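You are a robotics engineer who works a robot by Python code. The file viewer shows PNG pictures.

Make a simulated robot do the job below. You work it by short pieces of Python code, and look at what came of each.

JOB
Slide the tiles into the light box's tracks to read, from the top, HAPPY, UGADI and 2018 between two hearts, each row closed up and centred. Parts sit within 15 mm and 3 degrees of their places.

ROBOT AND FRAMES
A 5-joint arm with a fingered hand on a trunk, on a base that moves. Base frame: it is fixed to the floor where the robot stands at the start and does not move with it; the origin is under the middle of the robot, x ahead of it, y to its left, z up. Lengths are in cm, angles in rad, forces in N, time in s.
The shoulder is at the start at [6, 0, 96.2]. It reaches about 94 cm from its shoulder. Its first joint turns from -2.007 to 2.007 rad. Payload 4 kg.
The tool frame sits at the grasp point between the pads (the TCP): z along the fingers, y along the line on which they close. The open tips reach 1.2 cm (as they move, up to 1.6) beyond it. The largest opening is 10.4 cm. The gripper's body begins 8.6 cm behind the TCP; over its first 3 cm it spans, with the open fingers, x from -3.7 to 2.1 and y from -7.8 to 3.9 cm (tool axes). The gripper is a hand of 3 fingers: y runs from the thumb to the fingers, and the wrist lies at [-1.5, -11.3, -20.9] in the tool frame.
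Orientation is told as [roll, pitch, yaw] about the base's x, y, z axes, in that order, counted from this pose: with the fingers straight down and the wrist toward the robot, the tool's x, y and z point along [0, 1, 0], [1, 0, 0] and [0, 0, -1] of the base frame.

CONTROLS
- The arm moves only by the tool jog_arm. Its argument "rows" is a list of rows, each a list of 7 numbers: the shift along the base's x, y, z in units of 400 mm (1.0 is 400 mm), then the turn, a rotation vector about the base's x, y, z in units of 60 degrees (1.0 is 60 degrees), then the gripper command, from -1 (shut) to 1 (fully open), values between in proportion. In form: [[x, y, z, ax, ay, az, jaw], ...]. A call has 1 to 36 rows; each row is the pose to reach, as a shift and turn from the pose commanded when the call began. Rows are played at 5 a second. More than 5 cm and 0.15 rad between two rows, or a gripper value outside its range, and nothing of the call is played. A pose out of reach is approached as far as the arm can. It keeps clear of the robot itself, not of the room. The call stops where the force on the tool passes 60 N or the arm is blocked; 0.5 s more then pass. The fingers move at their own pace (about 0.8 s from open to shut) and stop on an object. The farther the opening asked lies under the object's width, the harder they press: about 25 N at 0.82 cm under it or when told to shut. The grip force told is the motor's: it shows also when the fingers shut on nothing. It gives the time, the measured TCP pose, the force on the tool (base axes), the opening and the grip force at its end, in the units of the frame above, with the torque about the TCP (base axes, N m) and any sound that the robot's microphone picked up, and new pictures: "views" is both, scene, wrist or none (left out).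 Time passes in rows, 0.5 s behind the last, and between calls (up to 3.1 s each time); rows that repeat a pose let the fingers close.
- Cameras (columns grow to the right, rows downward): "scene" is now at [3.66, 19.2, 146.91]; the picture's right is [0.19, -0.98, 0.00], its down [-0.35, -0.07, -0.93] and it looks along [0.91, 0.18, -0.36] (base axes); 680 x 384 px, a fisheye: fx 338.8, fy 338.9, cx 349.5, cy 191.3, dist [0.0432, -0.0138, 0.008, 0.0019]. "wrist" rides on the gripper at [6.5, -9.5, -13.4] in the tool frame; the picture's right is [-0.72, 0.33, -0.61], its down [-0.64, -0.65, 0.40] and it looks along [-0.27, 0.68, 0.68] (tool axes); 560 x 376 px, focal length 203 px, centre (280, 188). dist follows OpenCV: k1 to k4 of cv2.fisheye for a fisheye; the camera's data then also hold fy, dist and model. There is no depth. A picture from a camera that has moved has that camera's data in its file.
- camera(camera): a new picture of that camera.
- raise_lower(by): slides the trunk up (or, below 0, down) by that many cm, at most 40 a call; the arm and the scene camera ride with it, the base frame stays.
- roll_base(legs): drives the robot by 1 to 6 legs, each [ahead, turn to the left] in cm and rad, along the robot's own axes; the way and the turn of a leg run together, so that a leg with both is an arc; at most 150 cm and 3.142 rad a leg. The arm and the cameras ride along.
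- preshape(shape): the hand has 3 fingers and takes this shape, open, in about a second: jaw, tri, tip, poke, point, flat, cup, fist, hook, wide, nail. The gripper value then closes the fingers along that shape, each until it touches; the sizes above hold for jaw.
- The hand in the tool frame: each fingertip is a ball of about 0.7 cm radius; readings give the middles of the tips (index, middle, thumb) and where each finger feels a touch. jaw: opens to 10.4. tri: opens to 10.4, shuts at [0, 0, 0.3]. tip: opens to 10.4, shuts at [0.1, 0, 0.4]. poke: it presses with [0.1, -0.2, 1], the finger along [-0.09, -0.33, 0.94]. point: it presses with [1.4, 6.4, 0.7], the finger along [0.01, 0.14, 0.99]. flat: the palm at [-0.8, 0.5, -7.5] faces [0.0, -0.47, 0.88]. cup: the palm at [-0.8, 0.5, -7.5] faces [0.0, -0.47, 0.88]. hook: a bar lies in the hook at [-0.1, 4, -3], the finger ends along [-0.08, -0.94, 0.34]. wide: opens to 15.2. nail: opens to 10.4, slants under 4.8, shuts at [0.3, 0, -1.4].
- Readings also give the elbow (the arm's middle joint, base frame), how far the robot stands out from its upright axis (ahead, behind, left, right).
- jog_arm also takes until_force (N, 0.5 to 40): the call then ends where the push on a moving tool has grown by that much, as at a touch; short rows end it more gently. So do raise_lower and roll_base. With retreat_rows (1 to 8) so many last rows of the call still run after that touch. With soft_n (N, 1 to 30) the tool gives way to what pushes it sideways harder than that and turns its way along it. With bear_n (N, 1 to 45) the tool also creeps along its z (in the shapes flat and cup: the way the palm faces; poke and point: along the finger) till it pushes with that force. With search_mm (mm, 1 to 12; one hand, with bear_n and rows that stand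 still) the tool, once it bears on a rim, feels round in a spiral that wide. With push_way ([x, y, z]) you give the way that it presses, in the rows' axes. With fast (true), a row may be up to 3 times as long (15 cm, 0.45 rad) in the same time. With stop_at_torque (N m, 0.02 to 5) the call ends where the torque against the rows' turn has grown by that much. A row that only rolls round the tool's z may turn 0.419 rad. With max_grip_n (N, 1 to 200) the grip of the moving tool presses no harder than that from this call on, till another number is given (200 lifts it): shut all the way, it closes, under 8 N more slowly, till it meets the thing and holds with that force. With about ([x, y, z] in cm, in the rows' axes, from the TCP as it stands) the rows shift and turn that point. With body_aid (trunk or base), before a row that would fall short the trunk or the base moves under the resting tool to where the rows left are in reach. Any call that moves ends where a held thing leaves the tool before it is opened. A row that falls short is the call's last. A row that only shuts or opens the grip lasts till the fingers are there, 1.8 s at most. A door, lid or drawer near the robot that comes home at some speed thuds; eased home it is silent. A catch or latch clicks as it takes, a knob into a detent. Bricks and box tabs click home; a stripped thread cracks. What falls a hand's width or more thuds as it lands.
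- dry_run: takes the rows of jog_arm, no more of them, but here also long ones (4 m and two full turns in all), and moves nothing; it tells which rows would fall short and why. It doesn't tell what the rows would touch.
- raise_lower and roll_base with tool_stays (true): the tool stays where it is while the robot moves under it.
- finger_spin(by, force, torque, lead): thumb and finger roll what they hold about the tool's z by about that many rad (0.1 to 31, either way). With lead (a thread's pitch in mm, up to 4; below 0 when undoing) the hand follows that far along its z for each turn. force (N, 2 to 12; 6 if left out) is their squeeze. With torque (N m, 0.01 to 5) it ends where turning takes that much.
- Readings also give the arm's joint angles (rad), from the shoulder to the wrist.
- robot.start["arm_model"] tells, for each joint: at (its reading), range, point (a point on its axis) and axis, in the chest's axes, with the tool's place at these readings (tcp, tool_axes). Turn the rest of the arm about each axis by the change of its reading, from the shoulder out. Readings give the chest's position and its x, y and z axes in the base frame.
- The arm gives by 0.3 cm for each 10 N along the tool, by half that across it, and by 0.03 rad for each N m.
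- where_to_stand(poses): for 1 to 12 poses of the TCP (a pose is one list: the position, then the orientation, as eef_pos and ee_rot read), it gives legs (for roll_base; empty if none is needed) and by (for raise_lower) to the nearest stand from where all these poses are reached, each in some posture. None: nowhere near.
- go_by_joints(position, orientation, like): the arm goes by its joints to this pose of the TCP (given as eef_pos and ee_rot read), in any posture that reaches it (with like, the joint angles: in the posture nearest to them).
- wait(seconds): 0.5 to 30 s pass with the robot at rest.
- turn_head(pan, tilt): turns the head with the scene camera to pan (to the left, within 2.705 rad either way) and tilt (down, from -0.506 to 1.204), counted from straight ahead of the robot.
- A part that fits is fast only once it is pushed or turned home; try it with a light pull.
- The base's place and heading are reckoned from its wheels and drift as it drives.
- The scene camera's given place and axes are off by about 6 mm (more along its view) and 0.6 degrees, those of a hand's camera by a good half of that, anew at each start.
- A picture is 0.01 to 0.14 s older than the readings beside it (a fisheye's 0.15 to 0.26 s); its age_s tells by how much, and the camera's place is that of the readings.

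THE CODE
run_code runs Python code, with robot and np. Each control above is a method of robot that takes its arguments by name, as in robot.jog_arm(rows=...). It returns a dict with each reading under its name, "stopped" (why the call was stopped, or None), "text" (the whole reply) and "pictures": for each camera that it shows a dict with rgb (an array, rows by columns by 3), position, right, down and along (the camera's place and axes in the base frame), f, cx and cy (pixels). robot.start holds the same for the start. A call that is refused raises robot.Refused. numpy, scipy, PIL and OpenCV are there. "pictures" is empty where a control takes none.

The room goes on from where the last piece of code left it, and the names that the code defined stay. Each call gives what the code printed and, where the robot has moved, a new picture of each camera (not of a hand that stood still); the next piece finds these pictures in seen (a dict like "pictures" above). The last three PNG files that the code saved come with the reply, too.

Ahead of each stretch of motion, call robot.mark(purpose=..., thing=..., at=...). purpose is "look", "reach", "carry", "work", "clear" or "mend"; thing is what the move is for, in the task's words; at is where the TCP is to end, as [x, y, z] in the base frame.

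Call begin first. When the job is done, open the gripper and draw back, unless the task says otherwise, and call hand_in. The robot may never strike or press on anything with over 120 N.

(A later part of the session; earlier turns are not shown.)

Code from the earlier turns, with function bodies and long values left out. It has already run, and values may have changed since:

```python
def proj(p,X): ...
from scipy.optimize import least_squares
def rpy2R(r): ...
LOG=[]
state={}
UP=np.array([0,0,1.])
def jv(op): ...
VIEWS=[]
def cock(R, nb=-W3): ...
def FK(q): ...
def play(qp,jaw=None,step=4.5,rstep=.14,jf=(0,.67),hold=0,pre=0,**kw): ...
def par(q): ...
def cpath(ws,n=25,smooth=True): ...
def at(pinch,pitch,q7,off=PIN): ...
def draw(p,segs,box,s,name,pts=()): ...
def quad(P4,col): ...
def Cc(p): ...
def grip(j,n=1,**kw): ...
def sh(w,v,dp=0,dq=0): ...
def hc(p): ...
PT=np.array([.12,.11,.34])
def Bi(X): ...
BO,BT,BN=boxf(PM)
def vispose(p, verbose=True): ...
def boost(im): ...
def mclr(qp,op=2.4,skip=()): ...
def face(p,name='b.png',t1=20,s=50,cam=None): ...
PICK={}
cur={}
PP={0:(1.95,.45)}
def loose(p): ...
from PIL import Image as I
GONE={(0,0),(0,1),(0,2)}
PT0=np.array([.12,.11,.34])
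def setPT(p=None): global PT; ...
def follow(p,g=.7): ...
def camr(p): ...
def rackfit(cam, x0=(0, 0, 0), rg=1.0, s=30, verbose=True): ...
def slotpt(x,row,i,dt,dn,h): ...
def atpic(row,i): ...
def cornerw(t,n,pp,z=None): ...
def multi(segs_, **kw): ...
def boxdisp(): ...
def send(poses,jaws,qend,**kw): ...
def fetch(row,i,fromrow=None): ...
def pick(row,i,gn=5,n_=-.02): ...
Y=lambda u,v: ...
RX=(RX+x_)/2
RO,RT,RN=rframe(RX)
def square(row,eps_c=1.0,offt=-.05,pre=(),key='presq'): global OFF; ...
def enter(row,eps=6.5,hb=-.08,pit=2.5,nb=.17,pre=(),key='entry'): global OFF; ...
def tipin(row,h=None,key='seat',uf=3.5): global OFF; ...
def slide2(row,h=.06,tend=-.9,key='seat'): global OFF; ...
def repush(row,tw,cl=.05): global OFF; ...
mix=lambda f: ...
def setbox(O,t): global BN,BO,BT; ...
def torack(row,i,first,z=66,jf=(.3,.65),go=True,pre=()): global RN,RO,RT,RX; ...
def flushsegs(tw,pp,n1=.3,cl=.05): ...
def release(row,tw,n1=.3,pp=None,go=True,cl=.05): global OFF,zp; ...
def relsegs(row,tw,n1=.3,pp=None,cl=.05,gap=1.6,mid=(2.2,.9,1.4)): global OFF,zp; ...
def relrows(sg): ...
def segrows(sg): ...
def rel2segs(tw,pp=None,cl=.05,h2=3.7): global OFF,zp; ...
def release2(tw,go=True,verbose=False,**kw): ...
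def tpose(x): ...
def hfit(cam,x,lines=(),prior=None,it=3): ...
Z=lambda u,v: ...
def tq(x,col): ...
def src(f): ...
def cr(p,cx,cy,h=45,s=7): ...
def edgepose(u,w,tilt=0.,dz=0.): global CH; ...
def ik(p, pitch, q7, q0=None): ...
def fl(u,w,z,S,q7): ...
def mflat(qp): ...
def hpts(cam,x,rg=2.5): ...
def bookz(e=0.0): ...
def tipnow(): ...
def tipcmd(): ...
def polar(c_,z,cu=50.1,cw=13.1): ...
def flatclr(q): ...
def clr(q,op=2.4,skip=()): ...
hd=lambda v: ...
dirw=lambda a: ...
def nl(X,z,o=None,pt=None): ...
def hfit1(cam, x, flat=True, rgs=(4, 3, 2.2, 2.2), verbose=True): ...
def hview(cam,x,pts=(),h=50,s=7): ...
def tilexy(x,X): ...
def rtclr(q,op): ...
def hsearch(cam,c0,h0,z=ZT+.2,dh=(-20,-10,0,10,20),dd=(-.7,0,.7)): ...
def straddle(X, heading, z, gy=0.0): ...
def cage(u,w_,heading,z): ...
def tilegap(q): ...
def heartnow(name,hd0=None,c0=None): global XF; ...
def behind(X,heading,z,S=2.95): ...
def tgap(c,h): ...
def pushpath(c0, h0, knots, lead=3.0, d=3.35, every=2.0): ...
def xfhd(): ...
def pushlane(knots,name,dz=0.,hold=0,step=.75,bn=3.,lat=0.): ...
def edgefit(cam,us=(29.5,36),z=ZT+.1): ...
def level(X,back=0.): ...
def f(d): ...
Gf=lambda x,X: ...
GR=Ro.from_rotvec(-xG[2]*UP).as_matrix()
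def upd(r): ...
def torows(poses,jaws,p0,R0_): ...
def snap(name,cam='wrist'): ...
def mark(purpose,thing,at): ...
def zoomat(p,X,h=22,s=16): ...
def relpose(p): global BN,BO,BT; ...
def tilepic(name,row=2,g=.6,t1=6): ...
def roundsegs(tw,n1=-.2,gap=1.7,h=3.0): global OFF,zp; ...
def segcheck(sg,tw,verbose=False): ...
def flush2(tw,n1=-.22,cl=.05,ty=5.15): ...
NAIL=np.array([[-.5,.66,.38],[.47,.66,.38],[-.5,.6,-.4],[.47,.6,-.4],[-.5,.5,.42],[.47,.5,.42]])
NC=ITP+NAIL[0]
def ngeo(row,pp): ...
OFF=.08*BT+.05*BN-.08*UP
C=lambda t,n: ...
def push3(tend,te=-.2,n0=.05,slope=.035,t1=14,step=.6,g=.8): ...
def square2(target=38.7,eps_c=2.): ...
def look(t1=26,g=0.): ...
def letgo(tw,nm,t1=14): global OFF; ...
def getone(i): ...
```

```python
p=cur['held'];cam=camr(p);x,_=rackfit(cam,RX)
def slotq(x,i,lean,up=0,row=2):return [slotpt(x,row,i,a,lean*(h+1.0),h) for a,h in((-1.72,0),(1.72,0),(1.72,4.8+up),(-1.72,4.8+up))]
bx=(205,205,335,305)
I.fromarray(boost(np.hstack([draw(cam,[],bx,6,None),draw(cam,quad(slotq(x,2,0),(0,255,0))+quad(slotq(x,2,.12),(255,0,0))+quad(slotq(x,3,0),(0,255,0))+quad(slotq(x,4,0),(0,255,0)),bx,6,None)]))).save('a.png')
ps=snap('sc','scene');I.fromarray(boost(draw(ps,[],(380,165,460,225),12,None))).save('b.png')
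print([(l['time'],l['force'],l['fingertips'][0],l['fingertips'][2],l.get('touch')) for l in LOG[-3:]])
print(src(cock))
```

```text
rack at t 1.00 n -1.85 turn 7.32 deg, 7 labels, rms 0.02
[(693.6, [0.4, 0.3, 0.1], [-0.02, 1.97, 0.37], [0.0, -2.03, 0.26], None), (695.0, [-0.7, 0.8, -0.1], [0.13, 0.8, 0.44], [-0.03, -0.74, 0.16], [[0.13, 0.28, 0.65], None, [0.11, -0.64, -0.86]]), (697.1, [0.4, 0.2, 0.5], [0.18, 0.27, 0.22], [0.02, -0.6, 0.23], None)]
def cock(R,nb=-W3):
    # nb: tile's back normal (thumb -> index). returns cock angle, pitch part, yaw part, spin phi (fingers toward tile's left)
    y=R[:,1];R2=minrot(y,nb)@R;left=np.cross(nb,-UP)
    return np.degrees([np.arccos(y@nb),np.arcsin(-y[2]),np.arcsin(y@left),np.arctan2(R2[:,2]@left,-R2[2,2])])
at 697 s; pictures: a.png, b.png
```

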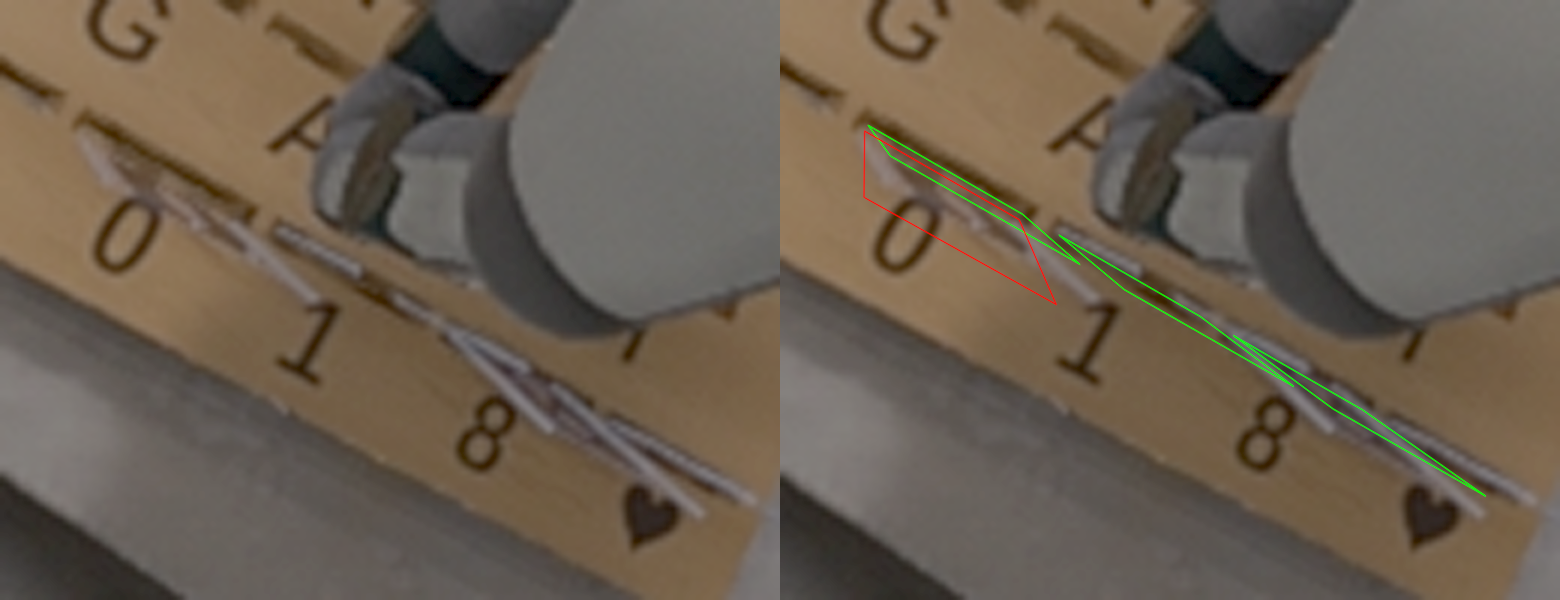

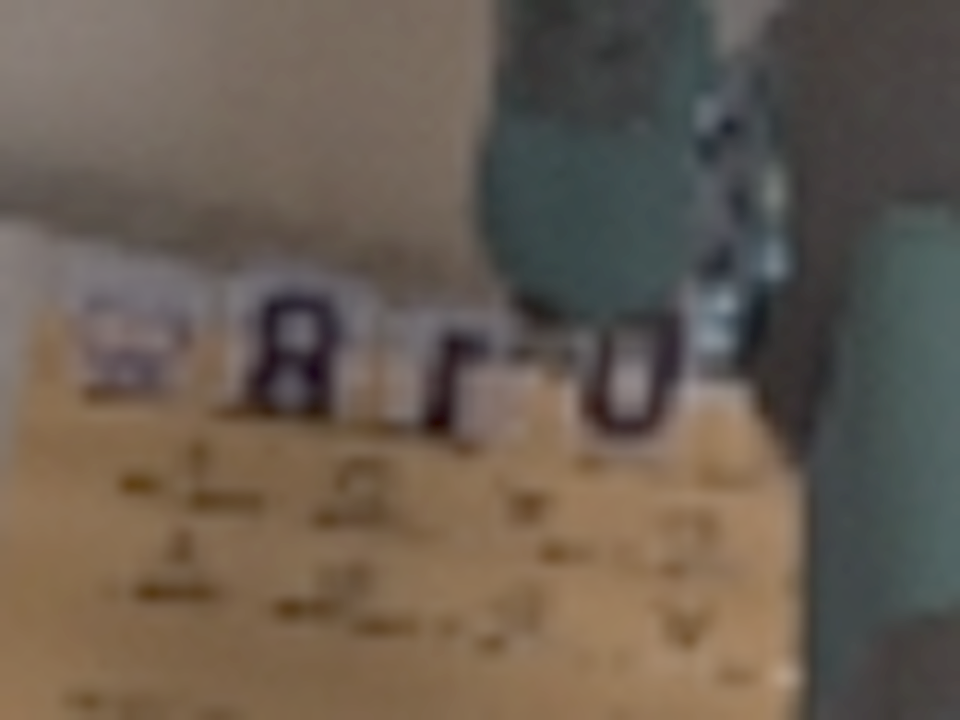

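```python
for l in LOG:
    if 432<l['time']<462:
        R=rpy2R(l['ee_rot']);P_=np.array(l['eef_pos'])+R@PT0;d=P_-RO
        print(l['time'],np.round([d@RT,d@RN,d[2]],2),'cock',cock(R,-RN).round(0),'F',np.round(np.array(l['force'])@np.stack([RT,RN,UP],1),1),'g',l['finger_force'],'op',l['opening'],[t is not None for t in l['touch']] if l.get('touch') else '',(l.get('stopped') or '')[:60])
print([(i,v['name']) for i,v in enumerate(VIEWS) if 138<i<153])
```

```text
433.9 [22.5  14.02  6.78] cock [24. 24. -0.  6.] F [-0.1  0.3  0.3] g 0.1 op 2.54  
435.1 [22.39 14.48  3.42] cock [24. 24. -1.  6.] F [ 0.1  0.2 -0.1] g 0.0 op 2.54  
436.7 [22.36 14.13  3.56] cock [24. 24. -1.  6.] F [ 1.  -1.   1.1] g 5.1 op 0.02 [True, False, True] 
438.8 [22.69 11.4   7.54] cock [24. 24. -0.  6.] F [1.1 0.4 0.5] g 4.8 op 0.02  
441.2 [22.95 13.28  3.58] cock [22. 22.  0.  6.] F [-0.5 -0.7 -0.1] g 0.1 op 2.33  
444.0 [22.89 13.33  5.25] cock [22. 22.  0.  6.] F [ 1. -0.  0.] g 4.6 op 0.0 [True, False, True] 
445.5 [22.93 11.12  7.59] cock [22. 22.  1.  6.] F [-0.7 -0.1  0.5] g 5.0 op 0.0  
447.3 [22.65 13.4   5.05] cock [22. 22.  0.  6.] F [ 0.3 -0.2  0.5] g 0.0 op 2.29  
448.6 [22.64 13.34  5.03] cock [22. 22.  0.  6.] F [ 1.2 -3.3 -0.4] g 12.1 op 0.0 [True, False, True] 
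449.1 [22.64 13.3   5.07] cock [22. 22.  0.  6.] F [ 1.2 -0.2 -0.3] g 11.9 op 0.0 [True, False, True] 
450.7 [22.93 13.41  5.53] cock [22. 22.  0.  6.] F [ 1.5  1.3 -6.1] g 12.3 op 0.0 [True, False, True] 
456.7 [22.92 13.23  5.51] cock [22. 22.  0.  6.] F [ 0.  -0.1  0.9] g 11.3 op 0.0 [True, False, True] 
458.6 [22.93 11.08  7.6 ] cock [22. 22.  1.  6.] F [0.1 0.7 0. ] g 4.8 op 0.0 [True, False, True] 
[(139, 'held'), (140, 'at'), (141, 'held'), (142, 'held'), (143, 'at'), (144, 'held'), (145, 'held'), (146, 'held'), (147, 'held'), (148, 'presq'), (149, 'entry'), (150, 'seat'), (151, 'seat'), (152, 'in')]
at 697 s; pictures: none, as the robot has not moved
```

```python
Z=lambda u,v:np.array([205+u/6-.5,205+v/6-.5])
bx=(212,220,266,262);I.fromarray(boost(draw(cam,[],bx,20,None))).save('a.png')
def stuck(v):
    dt,dn,h0,lean,rot,yaw=v;O=slotpt(x,2,2,dt,dn,h0);a=RT*np.cos(yaw)+RN*np.sin(yaw);nn=np.cross(UP,a)*np.sign(np.cross(UP,RT)@RN);up=UP*np.cos(lean)+nn*np.sin(lean)
    a2=a*np.cos(rot)+up*np.sin(rot);u2=up*np.cos(rot)-a*np.sin(rot);return lambda s_,h:O+s_*a2+h*u2
obs={(-1.725,6.7):Z(118,192),(1.725,6.7):Z(320,303),(-1.725,0):Z(80,135)}
def f(v):
    F=stuck(v);o=[proj(cam,F(*k))[0]-u for k,u in obs.items()]
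    a,b=proj(cam,F(1.725,0))[0],proj(cam,F(1.725,6.7))[0];n_=np.array([-(b-a)[1],(b-a)[0]]);n_/=np.linalg.norm(n_)
    return np.r_[np.concatenate(o)/.5,(Z(245,240)-a)@n_/.5,v[4]/.05,v[5]/.03]
o=least_squares(f,[0,.3,-.1,0,0,0]);VS=o.x;print(VS[:3].round(2),np.degrees(VS[3:]).round(1),o.fun.round(1))
F=stuck(VS);I.fromarray(boost(draw(cam,quad([F(-1.725,0),F(1.725,0),F(1.725,6.7),F(-1.725,6.7)],(0,255,0))+[(slotpt(x,2,2,-1.8,0,0),slotpt(x,2,2,1.8,0,0),(255,0,0))],bx,20,None))).save('b.png')
```

```text
[ 0.04  0.29 -0.67] [-0.1 -1.3  0.2] [ 0.2 -0.3 -0.4  0.4 -0.3  0.5  0.8 -0.5  0.1]
at 697 s; pictures: a.png, b.png
```

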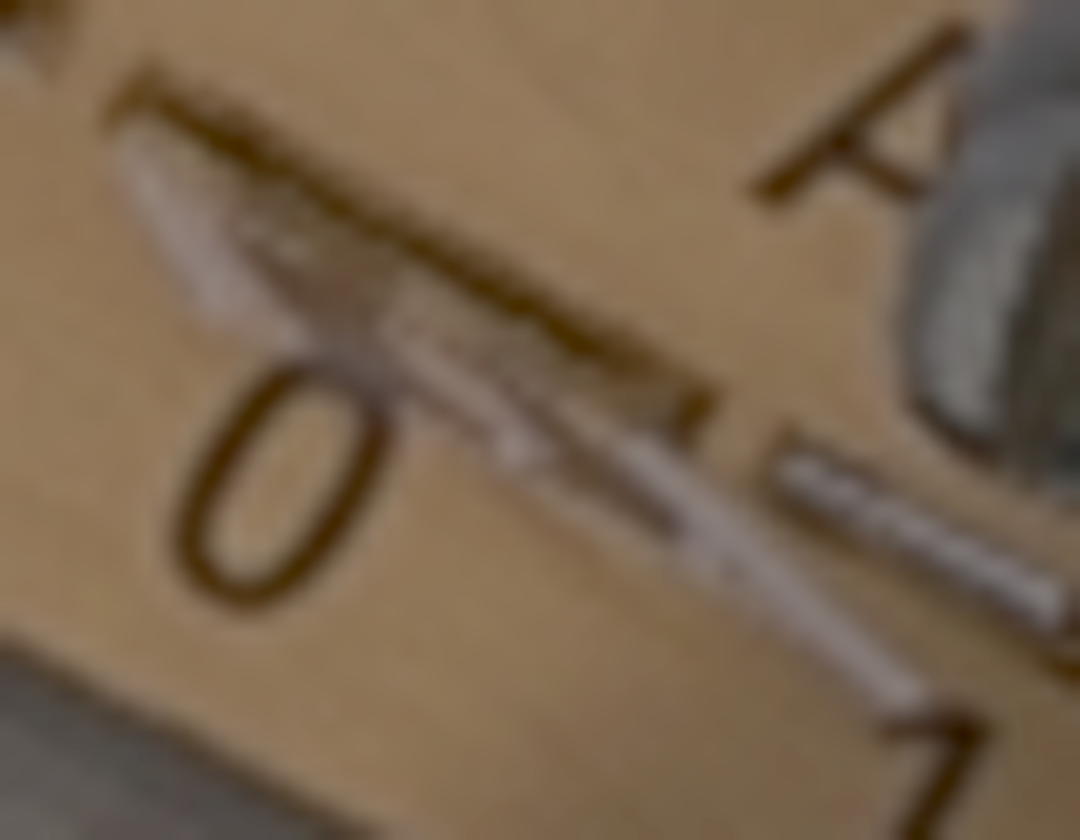

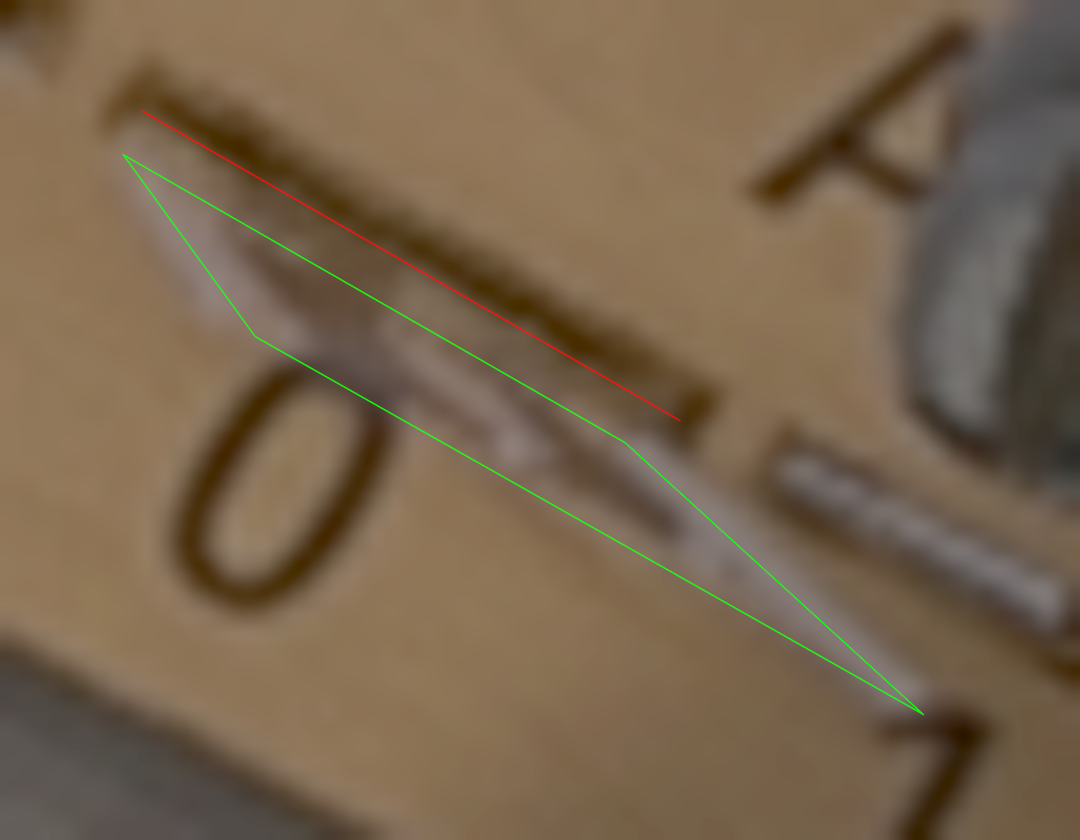

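```python
GONE.discard((2,2));xc,_=rackfit(Cc(cur['held']),RX);xm=(xc+x)/2;cam_held=cam;x_held=x.copy()
setPT();wg=at(slotpt(xm,2,2,1.05,.2,4.9),PICK[2,2][1][3],PICK[2,2][1][4],PT)
mark('mend','free tile 0 from the rack',wg)
sg=[dict(ws=[sh(wg,2.7*UP-.9*RN),sh(wg,1.9*UP-.1*RN),wg],step=.9,jaw=jv(2.5),jf=(0,.25),hold=1)]
qs,n_=multi(sg,dry=True);c_=mclr(qs,3.);print(c_);assert c_['wall'][0]>.45
r=multi(sg);assert not r.get('touch')
atpic(2,2)
p=cur['at'];c2=camr(p);x2,_=rackfit(c2,RX);x=x2;F=stuck(VS);bx=(225,190,295,255)
I.fromarray(boost(np.hstack([draw(c2,[],bx,11,None),draw(c2,quad([F(-1.725,0),F(1.725,0),F(1.725,6.7),F(-1.725,6.7)],(0,255,0)),bx,11,None,[(p['tp']+p['tR']@PT,(255,0,0))])]))).save('b.png')
```

```text
rack at t 0.88 n -1.86 turn 7.33 deg, 7 labels, rms 0.01
{'box': (30.6, 'p3'), 'wall': (0.5, 'wr'), 'idol': (23.8, 'palm'), 'plate': (22.2, 'mid'), 'table': (7.2, 'i1'), 'coco': (13.9, 'i3')}
8 rows t 698.8 | err [0.02 0.11 0.03] [-1.  0.  4.] F [0.1, -0.1, 0.0] T [0.02, -0.01, 0.0] op 2.67 grip 0.1 chest 81.25 []
rack at t 0.89 n -1.76 turn 7.12 deg, 6 labels, rms 0.01
pinch from slot middle [1.12 0.13 4.9 ] read h 4.93 [0.15 1.88 0.41] [-0.04 -1.93  0.3 ]
rack at t 0.90 n -1.87 turn 7.41 deg, 6 labels, rms 0.01
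at 699 s; pictures: scene, wrist, a.png, b.png
```

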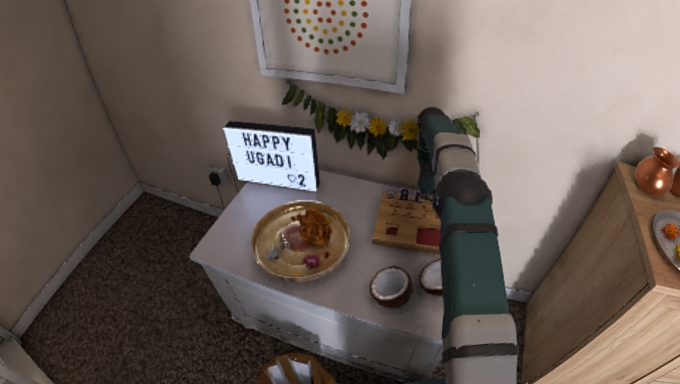

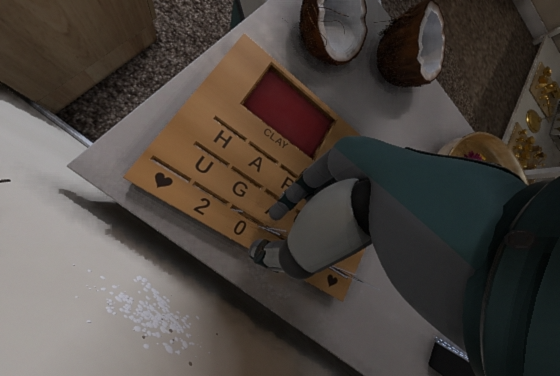

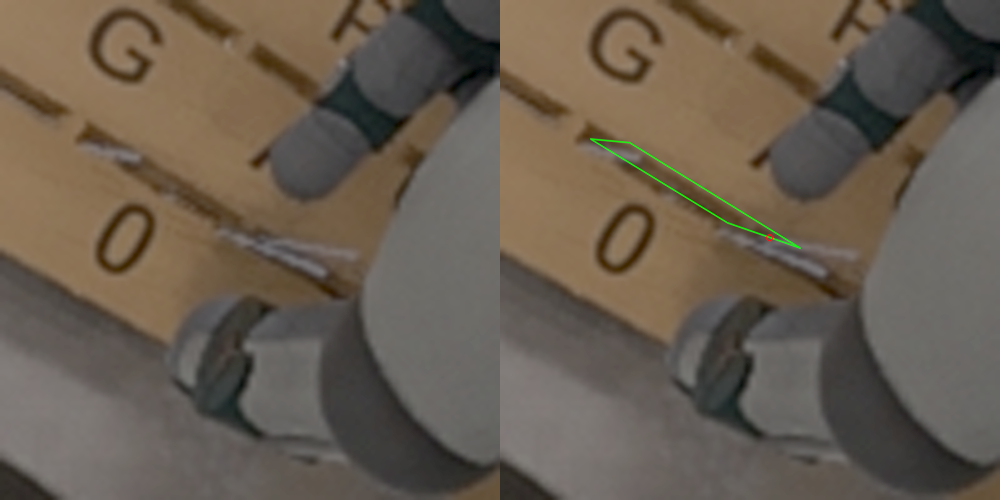

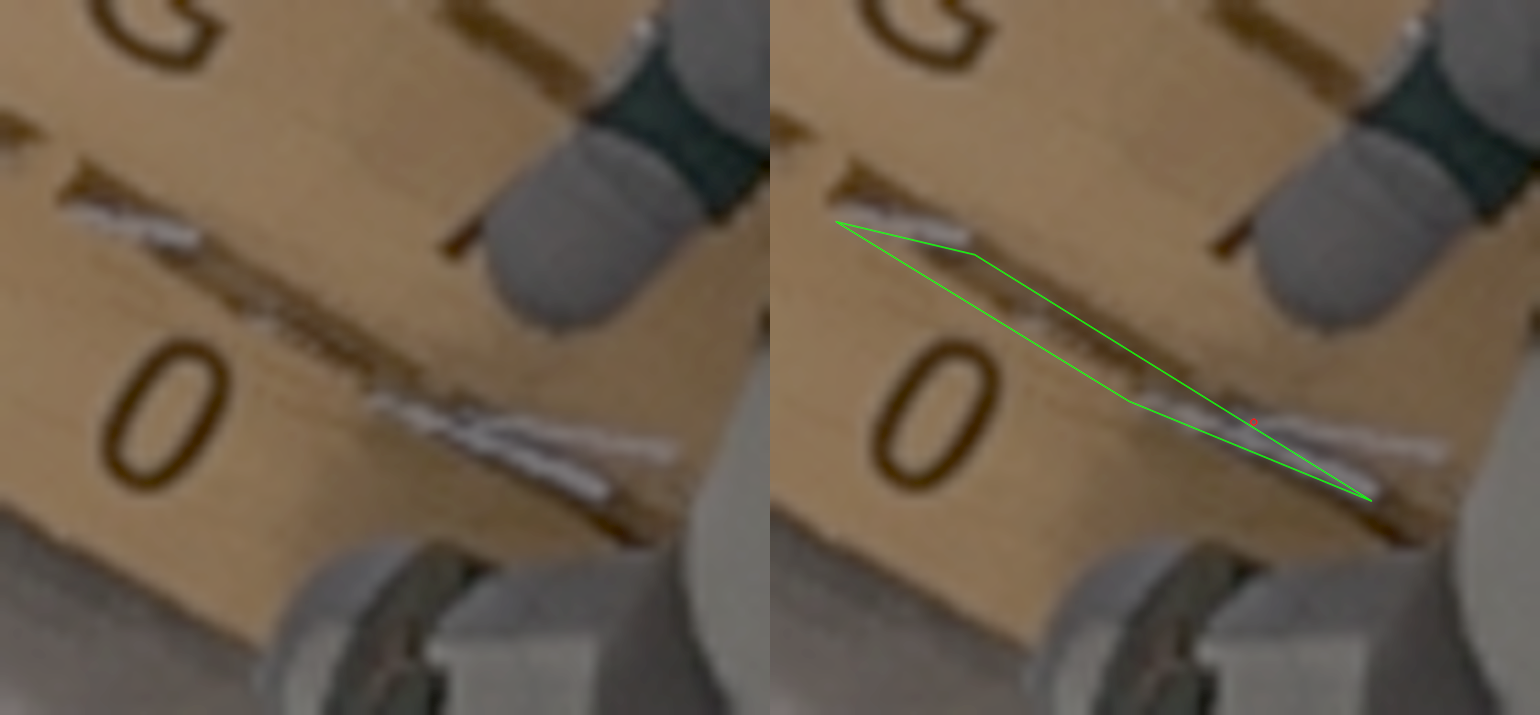

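```python
w=par(state['qc']);w1=sh(w,-.1*UP);q=ik(w1[:3],*w1[3:])[0]
r=send([FK(q)]*2,[state['jaw'],-1],q,max_grip_n=9);print(r['fingertips']);t=r.get('touch');assert t and t[0] and t[2]
cur['phi0']=cock(FK(q)[1],-RN)[3]
r=play(cpath([sh(w1,.4*UP)]),step=.12,hold=6);print(r['fingertips'],np.array(r['force'])@np.stack([RT,RN,UP],1))
p=snap('held');x_,_=rackfit(camr(p),RX);I.fromarray(boost(draw(hc(p),[],(205,185,295,270),8,None))).save('b.png')
```

```text
2 rows t 701.1 | err [-0.06  0.14 -0.13] [2. 2. 2.] F [-0.9, 0.9, -0.3] T [0.07, 0.1, -0.01] op 0.24 grip 9.4 chest 81.25 ['touch: [[0.11, 0.2, 0.66], -, [0.08, -0.66, -0.82]]']
[[0.14, 0.62, 0.34], [-0.85, -0.27, -5.33], [0.04, -0.76, 0.14]]
11 rows t 703.4 | err [-0.13  0.07 -0.19] [2. 2. 2.] F [-3.5, 3.0, -4.3] T [0.03, 0.06, -0.02] op 0.25 grip 9.5 chest 81.25 ['mean force: [-0.2, 0.79, -4.86]', 'touch: [[0.1, 0.16, 0.63], -, [0.11, -0.25, -0.34]]']
[[0.14, 0.62, 0.34], [-0.79, -0.22, -5.88], [-0.03, -0.68, 0.2]] [ 0.25 -4.6  -4.3 ]
rack at t 0.95 n -1.53 turn 7.28 deg, 6 labels, rms 0.01
at 704 s; pictures: scene, wrist, b.png
```

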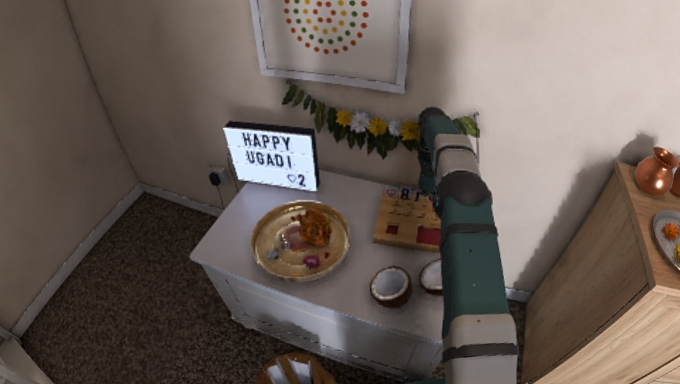

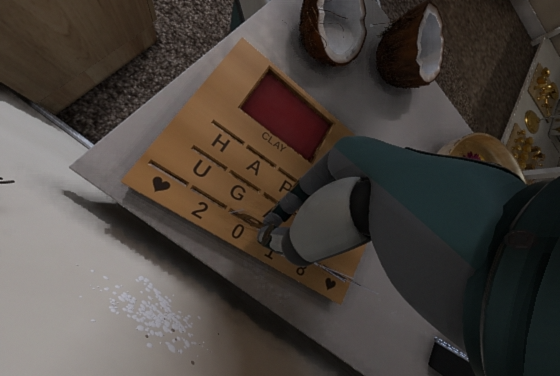

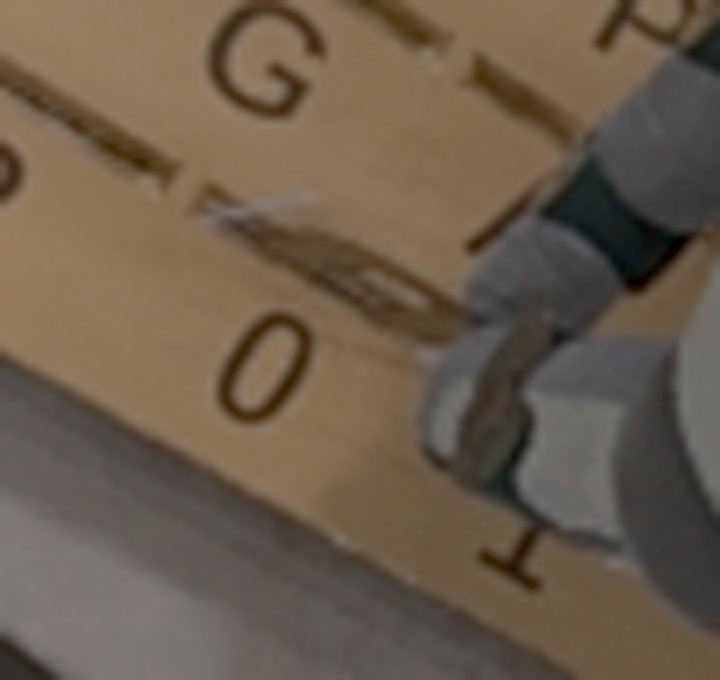

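```python
p0_=p
for k in range(3):
    r=upd(robot.wait(seconds=2));print(r['time'],r['force'],r.get('mean force'),r['finger_force'],r.get('touch'),r['fingertips'][0],r['fingertips'][2])
    if r['mean force'][2]>-2.5 or not r.get('touch'):break
p=snap('held');x_,_=rackfit(camr(p),RX);I.fromarray(np.hstack([boost(draw(hc(v),[],(215,190,295,270),9,None)) for v in (p0_,p)])).save('b.png')
```

```text
705.6 [-2.5, 1.9, -3.8] [-0.49, -0.03, -3.69] 9.0 [[0.11, 0.15, 0.53], None, [0.03, -0.28, -0.33]] [0.14, 0.62, 0.34] [-0.03, -0.68, 0.2]
707.6 [-2.8, 1.4, -2.3] [-0.03, -0.35, -2.85] 9.1 [[0.13, 0.15, 0.56], None, [0.08, -0.53, -0.41]] [0.28, 0.49, 0.26] [0.0, -0.77, 0.17]
709.6 [2.2, -0.9, -1.3] [-0.3, 0.13, -2.55] 9.2 [[0.18, 0.0, 0.45], None, [0.08, -0.6, -0.65]] [0.24, 0.34, 0.29] [0.1, -0.87, 0.2]
rack at t 0.95 n -1.51 turn 7.26 deg, 6 labels, rms 0.00
at 710 s; pictures: scene, wrist, b.png
```

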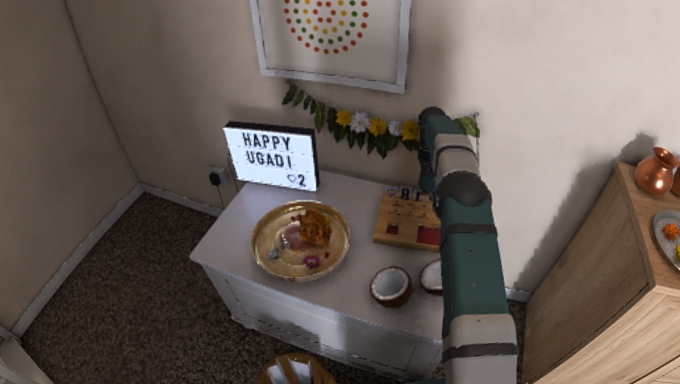

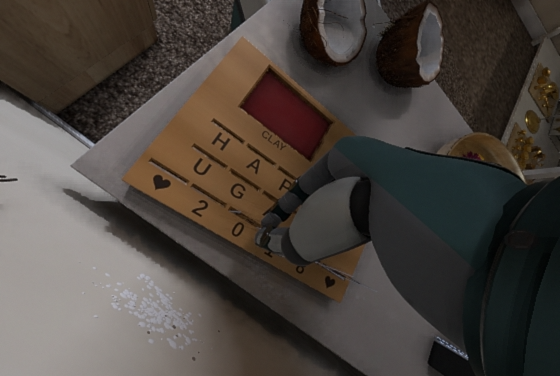

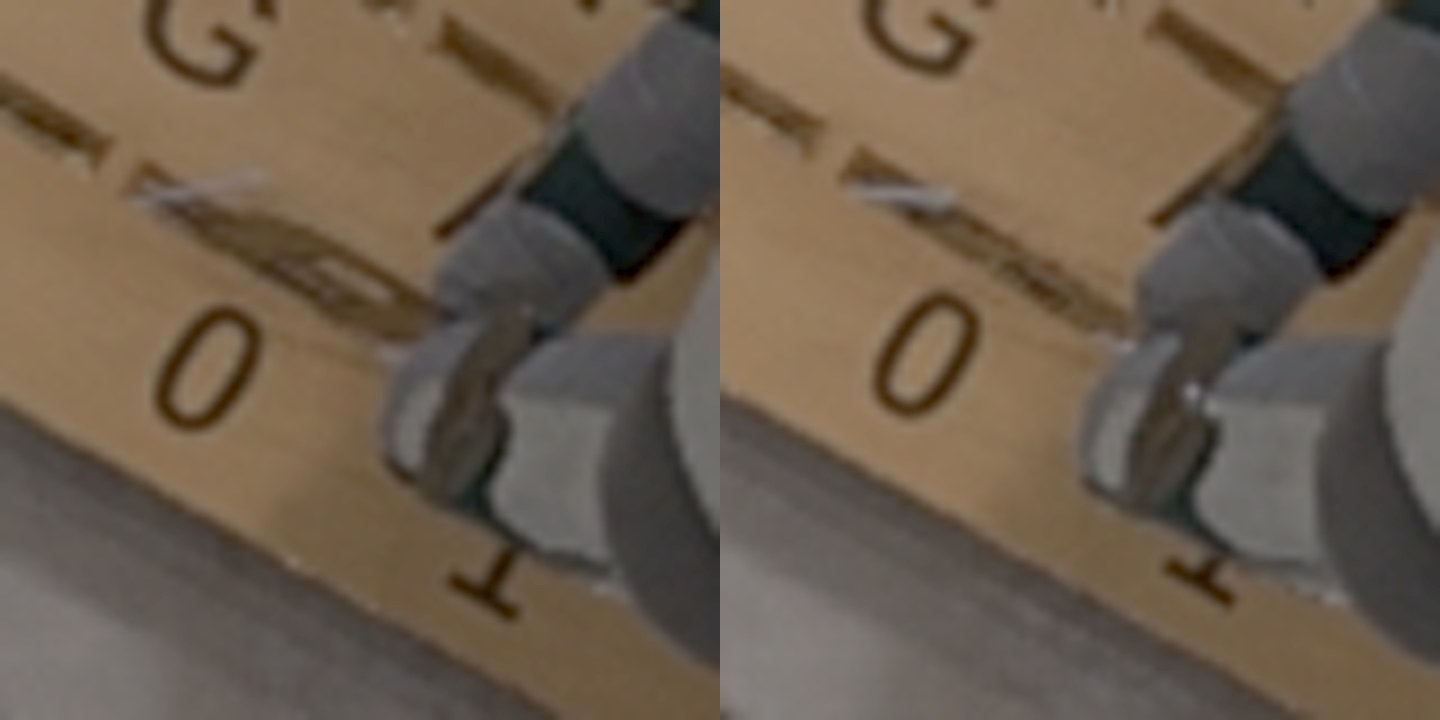

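```python
def creep(dz,n=30,first=.13):
    w=par(state['qc']);qs=[ik(w[:3]+(first+(dz-first)*(k+1)/n)*UP,*w[3:])[0] for k in range(n)]
    r=send([FK(q) for q in qs]+[FK(qs[-1])]*3,[-1]*(n+3),qs[-1]);print(r['fingertips'])
    p0_=cur['pull'];p=snap('held');cur['pull']=p;x_,_=rackfit(camr(p),RX);I.fromarray(np.hstack([boost(draw(hc(v),[],(205,190,295,280),8,None)) for v in (p0_,p)])).save('b.png');return x_
cur['pull']=p;x_=creep(.45)
```

```text
33 rows t 716.3 | err [ 0.04 -0.03 -0.05] [ 1. -0.  3.] F [0.9, -0.4, -3.3] T [0.03, 0.01, 0.01] op 0.31 grip 8.3 chest 81.25 ['mean force: [1.25, -1.05, -2.61]', 'touch: [[0.12, 0.09, 0.53], -, [0.19, -0.41, -0.23]]']
[[0.19, 0.51, 0.32], [-0.79, -0.22, -5.88], [0.03, -0.82, 0.24]]
rack at t 0.96 n -1.45 turn 7.39 deg, 6 labels, rms 0.01
at 716 s; pictures: scene, wrist, b.png
```

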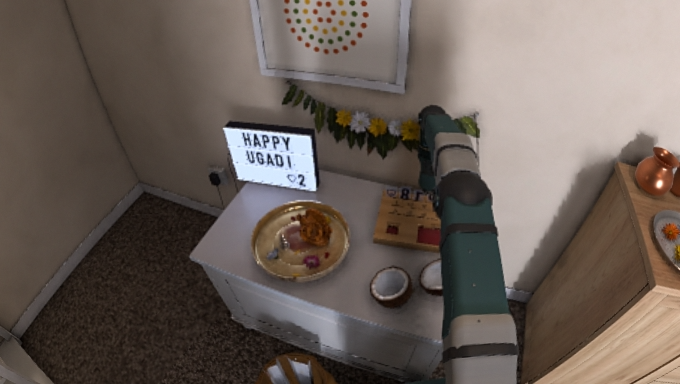

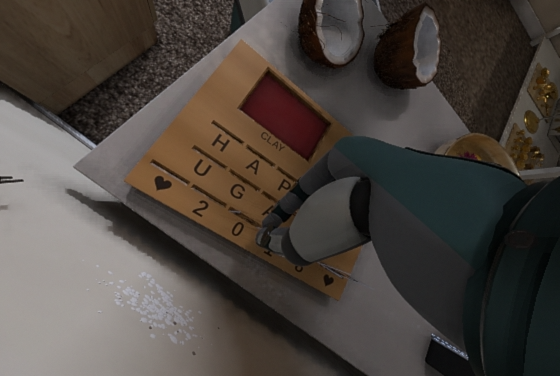

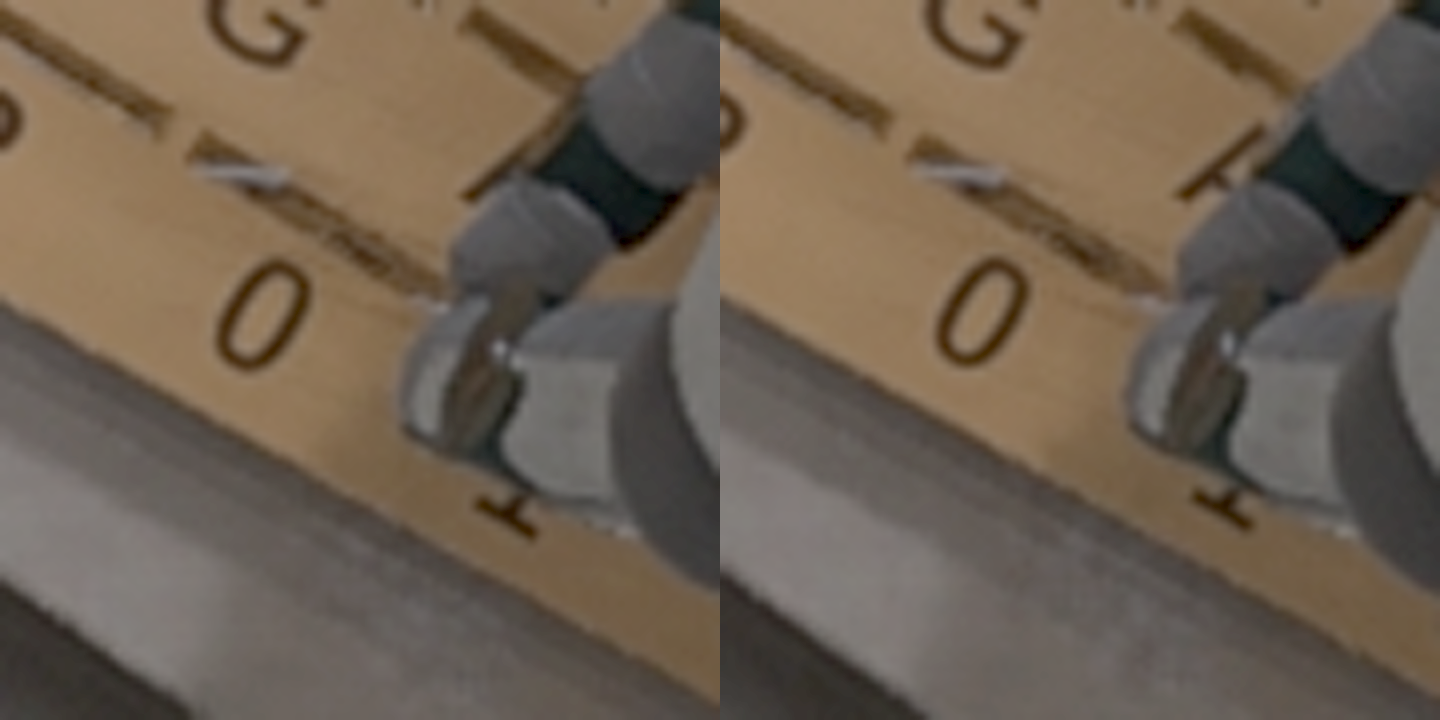

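```python
x_=creep(.5,n=22)
```

```text
25 rows t 721.4 | err [ 0.14  0.18 -0.23] [-0. -2.  4.] F [0.7, -2.8, -3.5] T [0.07, 0.0, 0.02] op 0.23 grip 8.7 chest 81.25 ['mean force: [1.66, -2.24, -4.09]', 'touch: [[0.07, -0.02, 0.47], -, [0.06, -0.36, -0.07]]']
[[0.27, 0.43, 0.29], [-0.79, -0.22, -5.88], [0.01, -0.9, 0.17]]
rack at t 1.00 n -1.44 turn 7.81 deg, 6 labels, rms 0.02
at 721 s; pictures: scene, wrist, b.png
```

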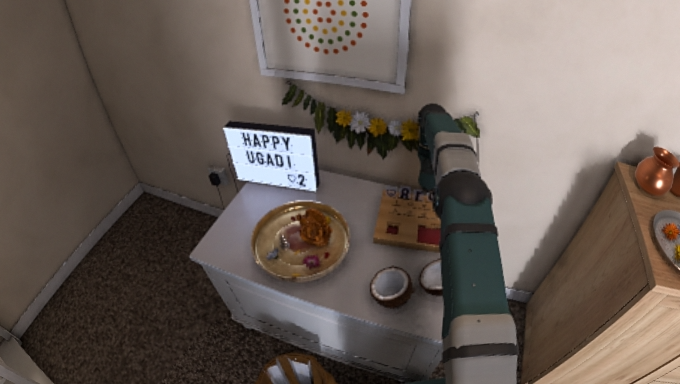

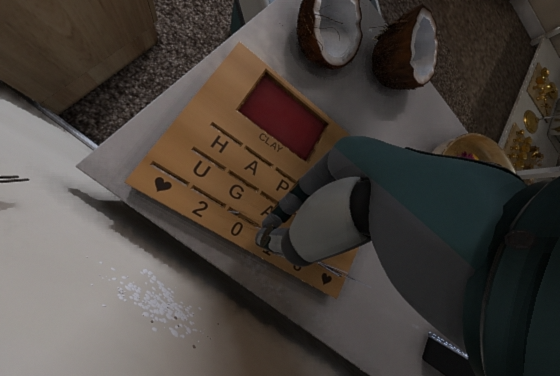

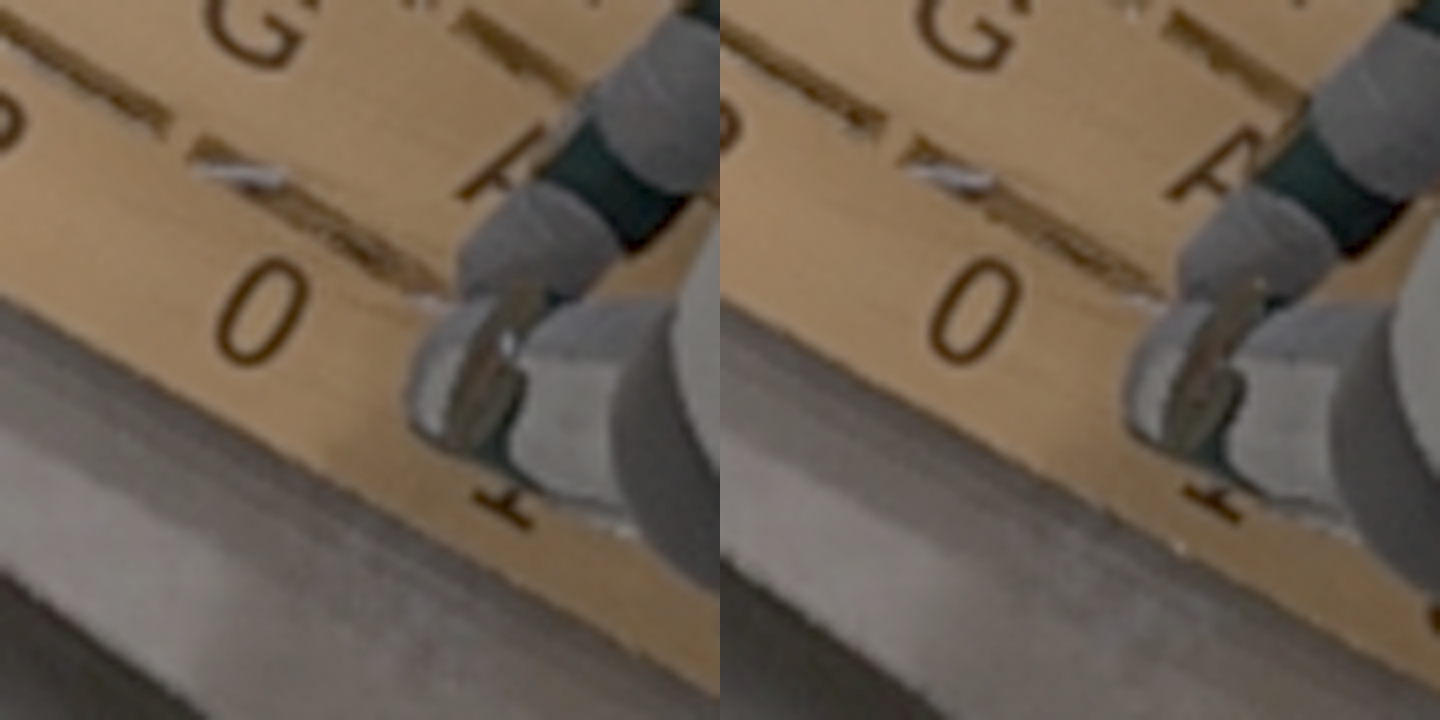

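```python
import inspect
r=upd(robot.wait(seconds=3));print(r['force'],r['torque'],r['opening'],r['finger_force'],r.get('touch'),r['fingertips'])
print('F_t %.2f F_n %.2f'%((GR@np.array(r['force']))@RT,(GR@np.array(r['force']))@RN))
p0_=cur['pull'];p=snap('held');cur['pull']=p;x_,_=rackfit(camr(p),RX)
I.fromarray(np.hstack([boost(draw(hc(v),[],(205,190,295,280),8,None)) for v in (p0_,p)])).save('b.png')
I.fromarray(p['rgb']).resize((1120,752),I.LANCZOS).save('a.png')
```

```text
[0.8, -1.7, -1.5] [0.02, 0.01, 0.02] 0.23 8.9 [[0.11, -0.08, 0.52], None, [0.14, -0.27, 0.08]] [[0.27, 0.43, 0.29], [-0.79, -0.22, -5.88], [0.05, -0.83, 0.14]]
F_t -0.87 F_n 1.66
rack at t 1.00 n -1.42 turn 7.97 deg, 6 labels, rms 0.02
at 724 s; pictures: scene, wrist, b.png, a.png
```

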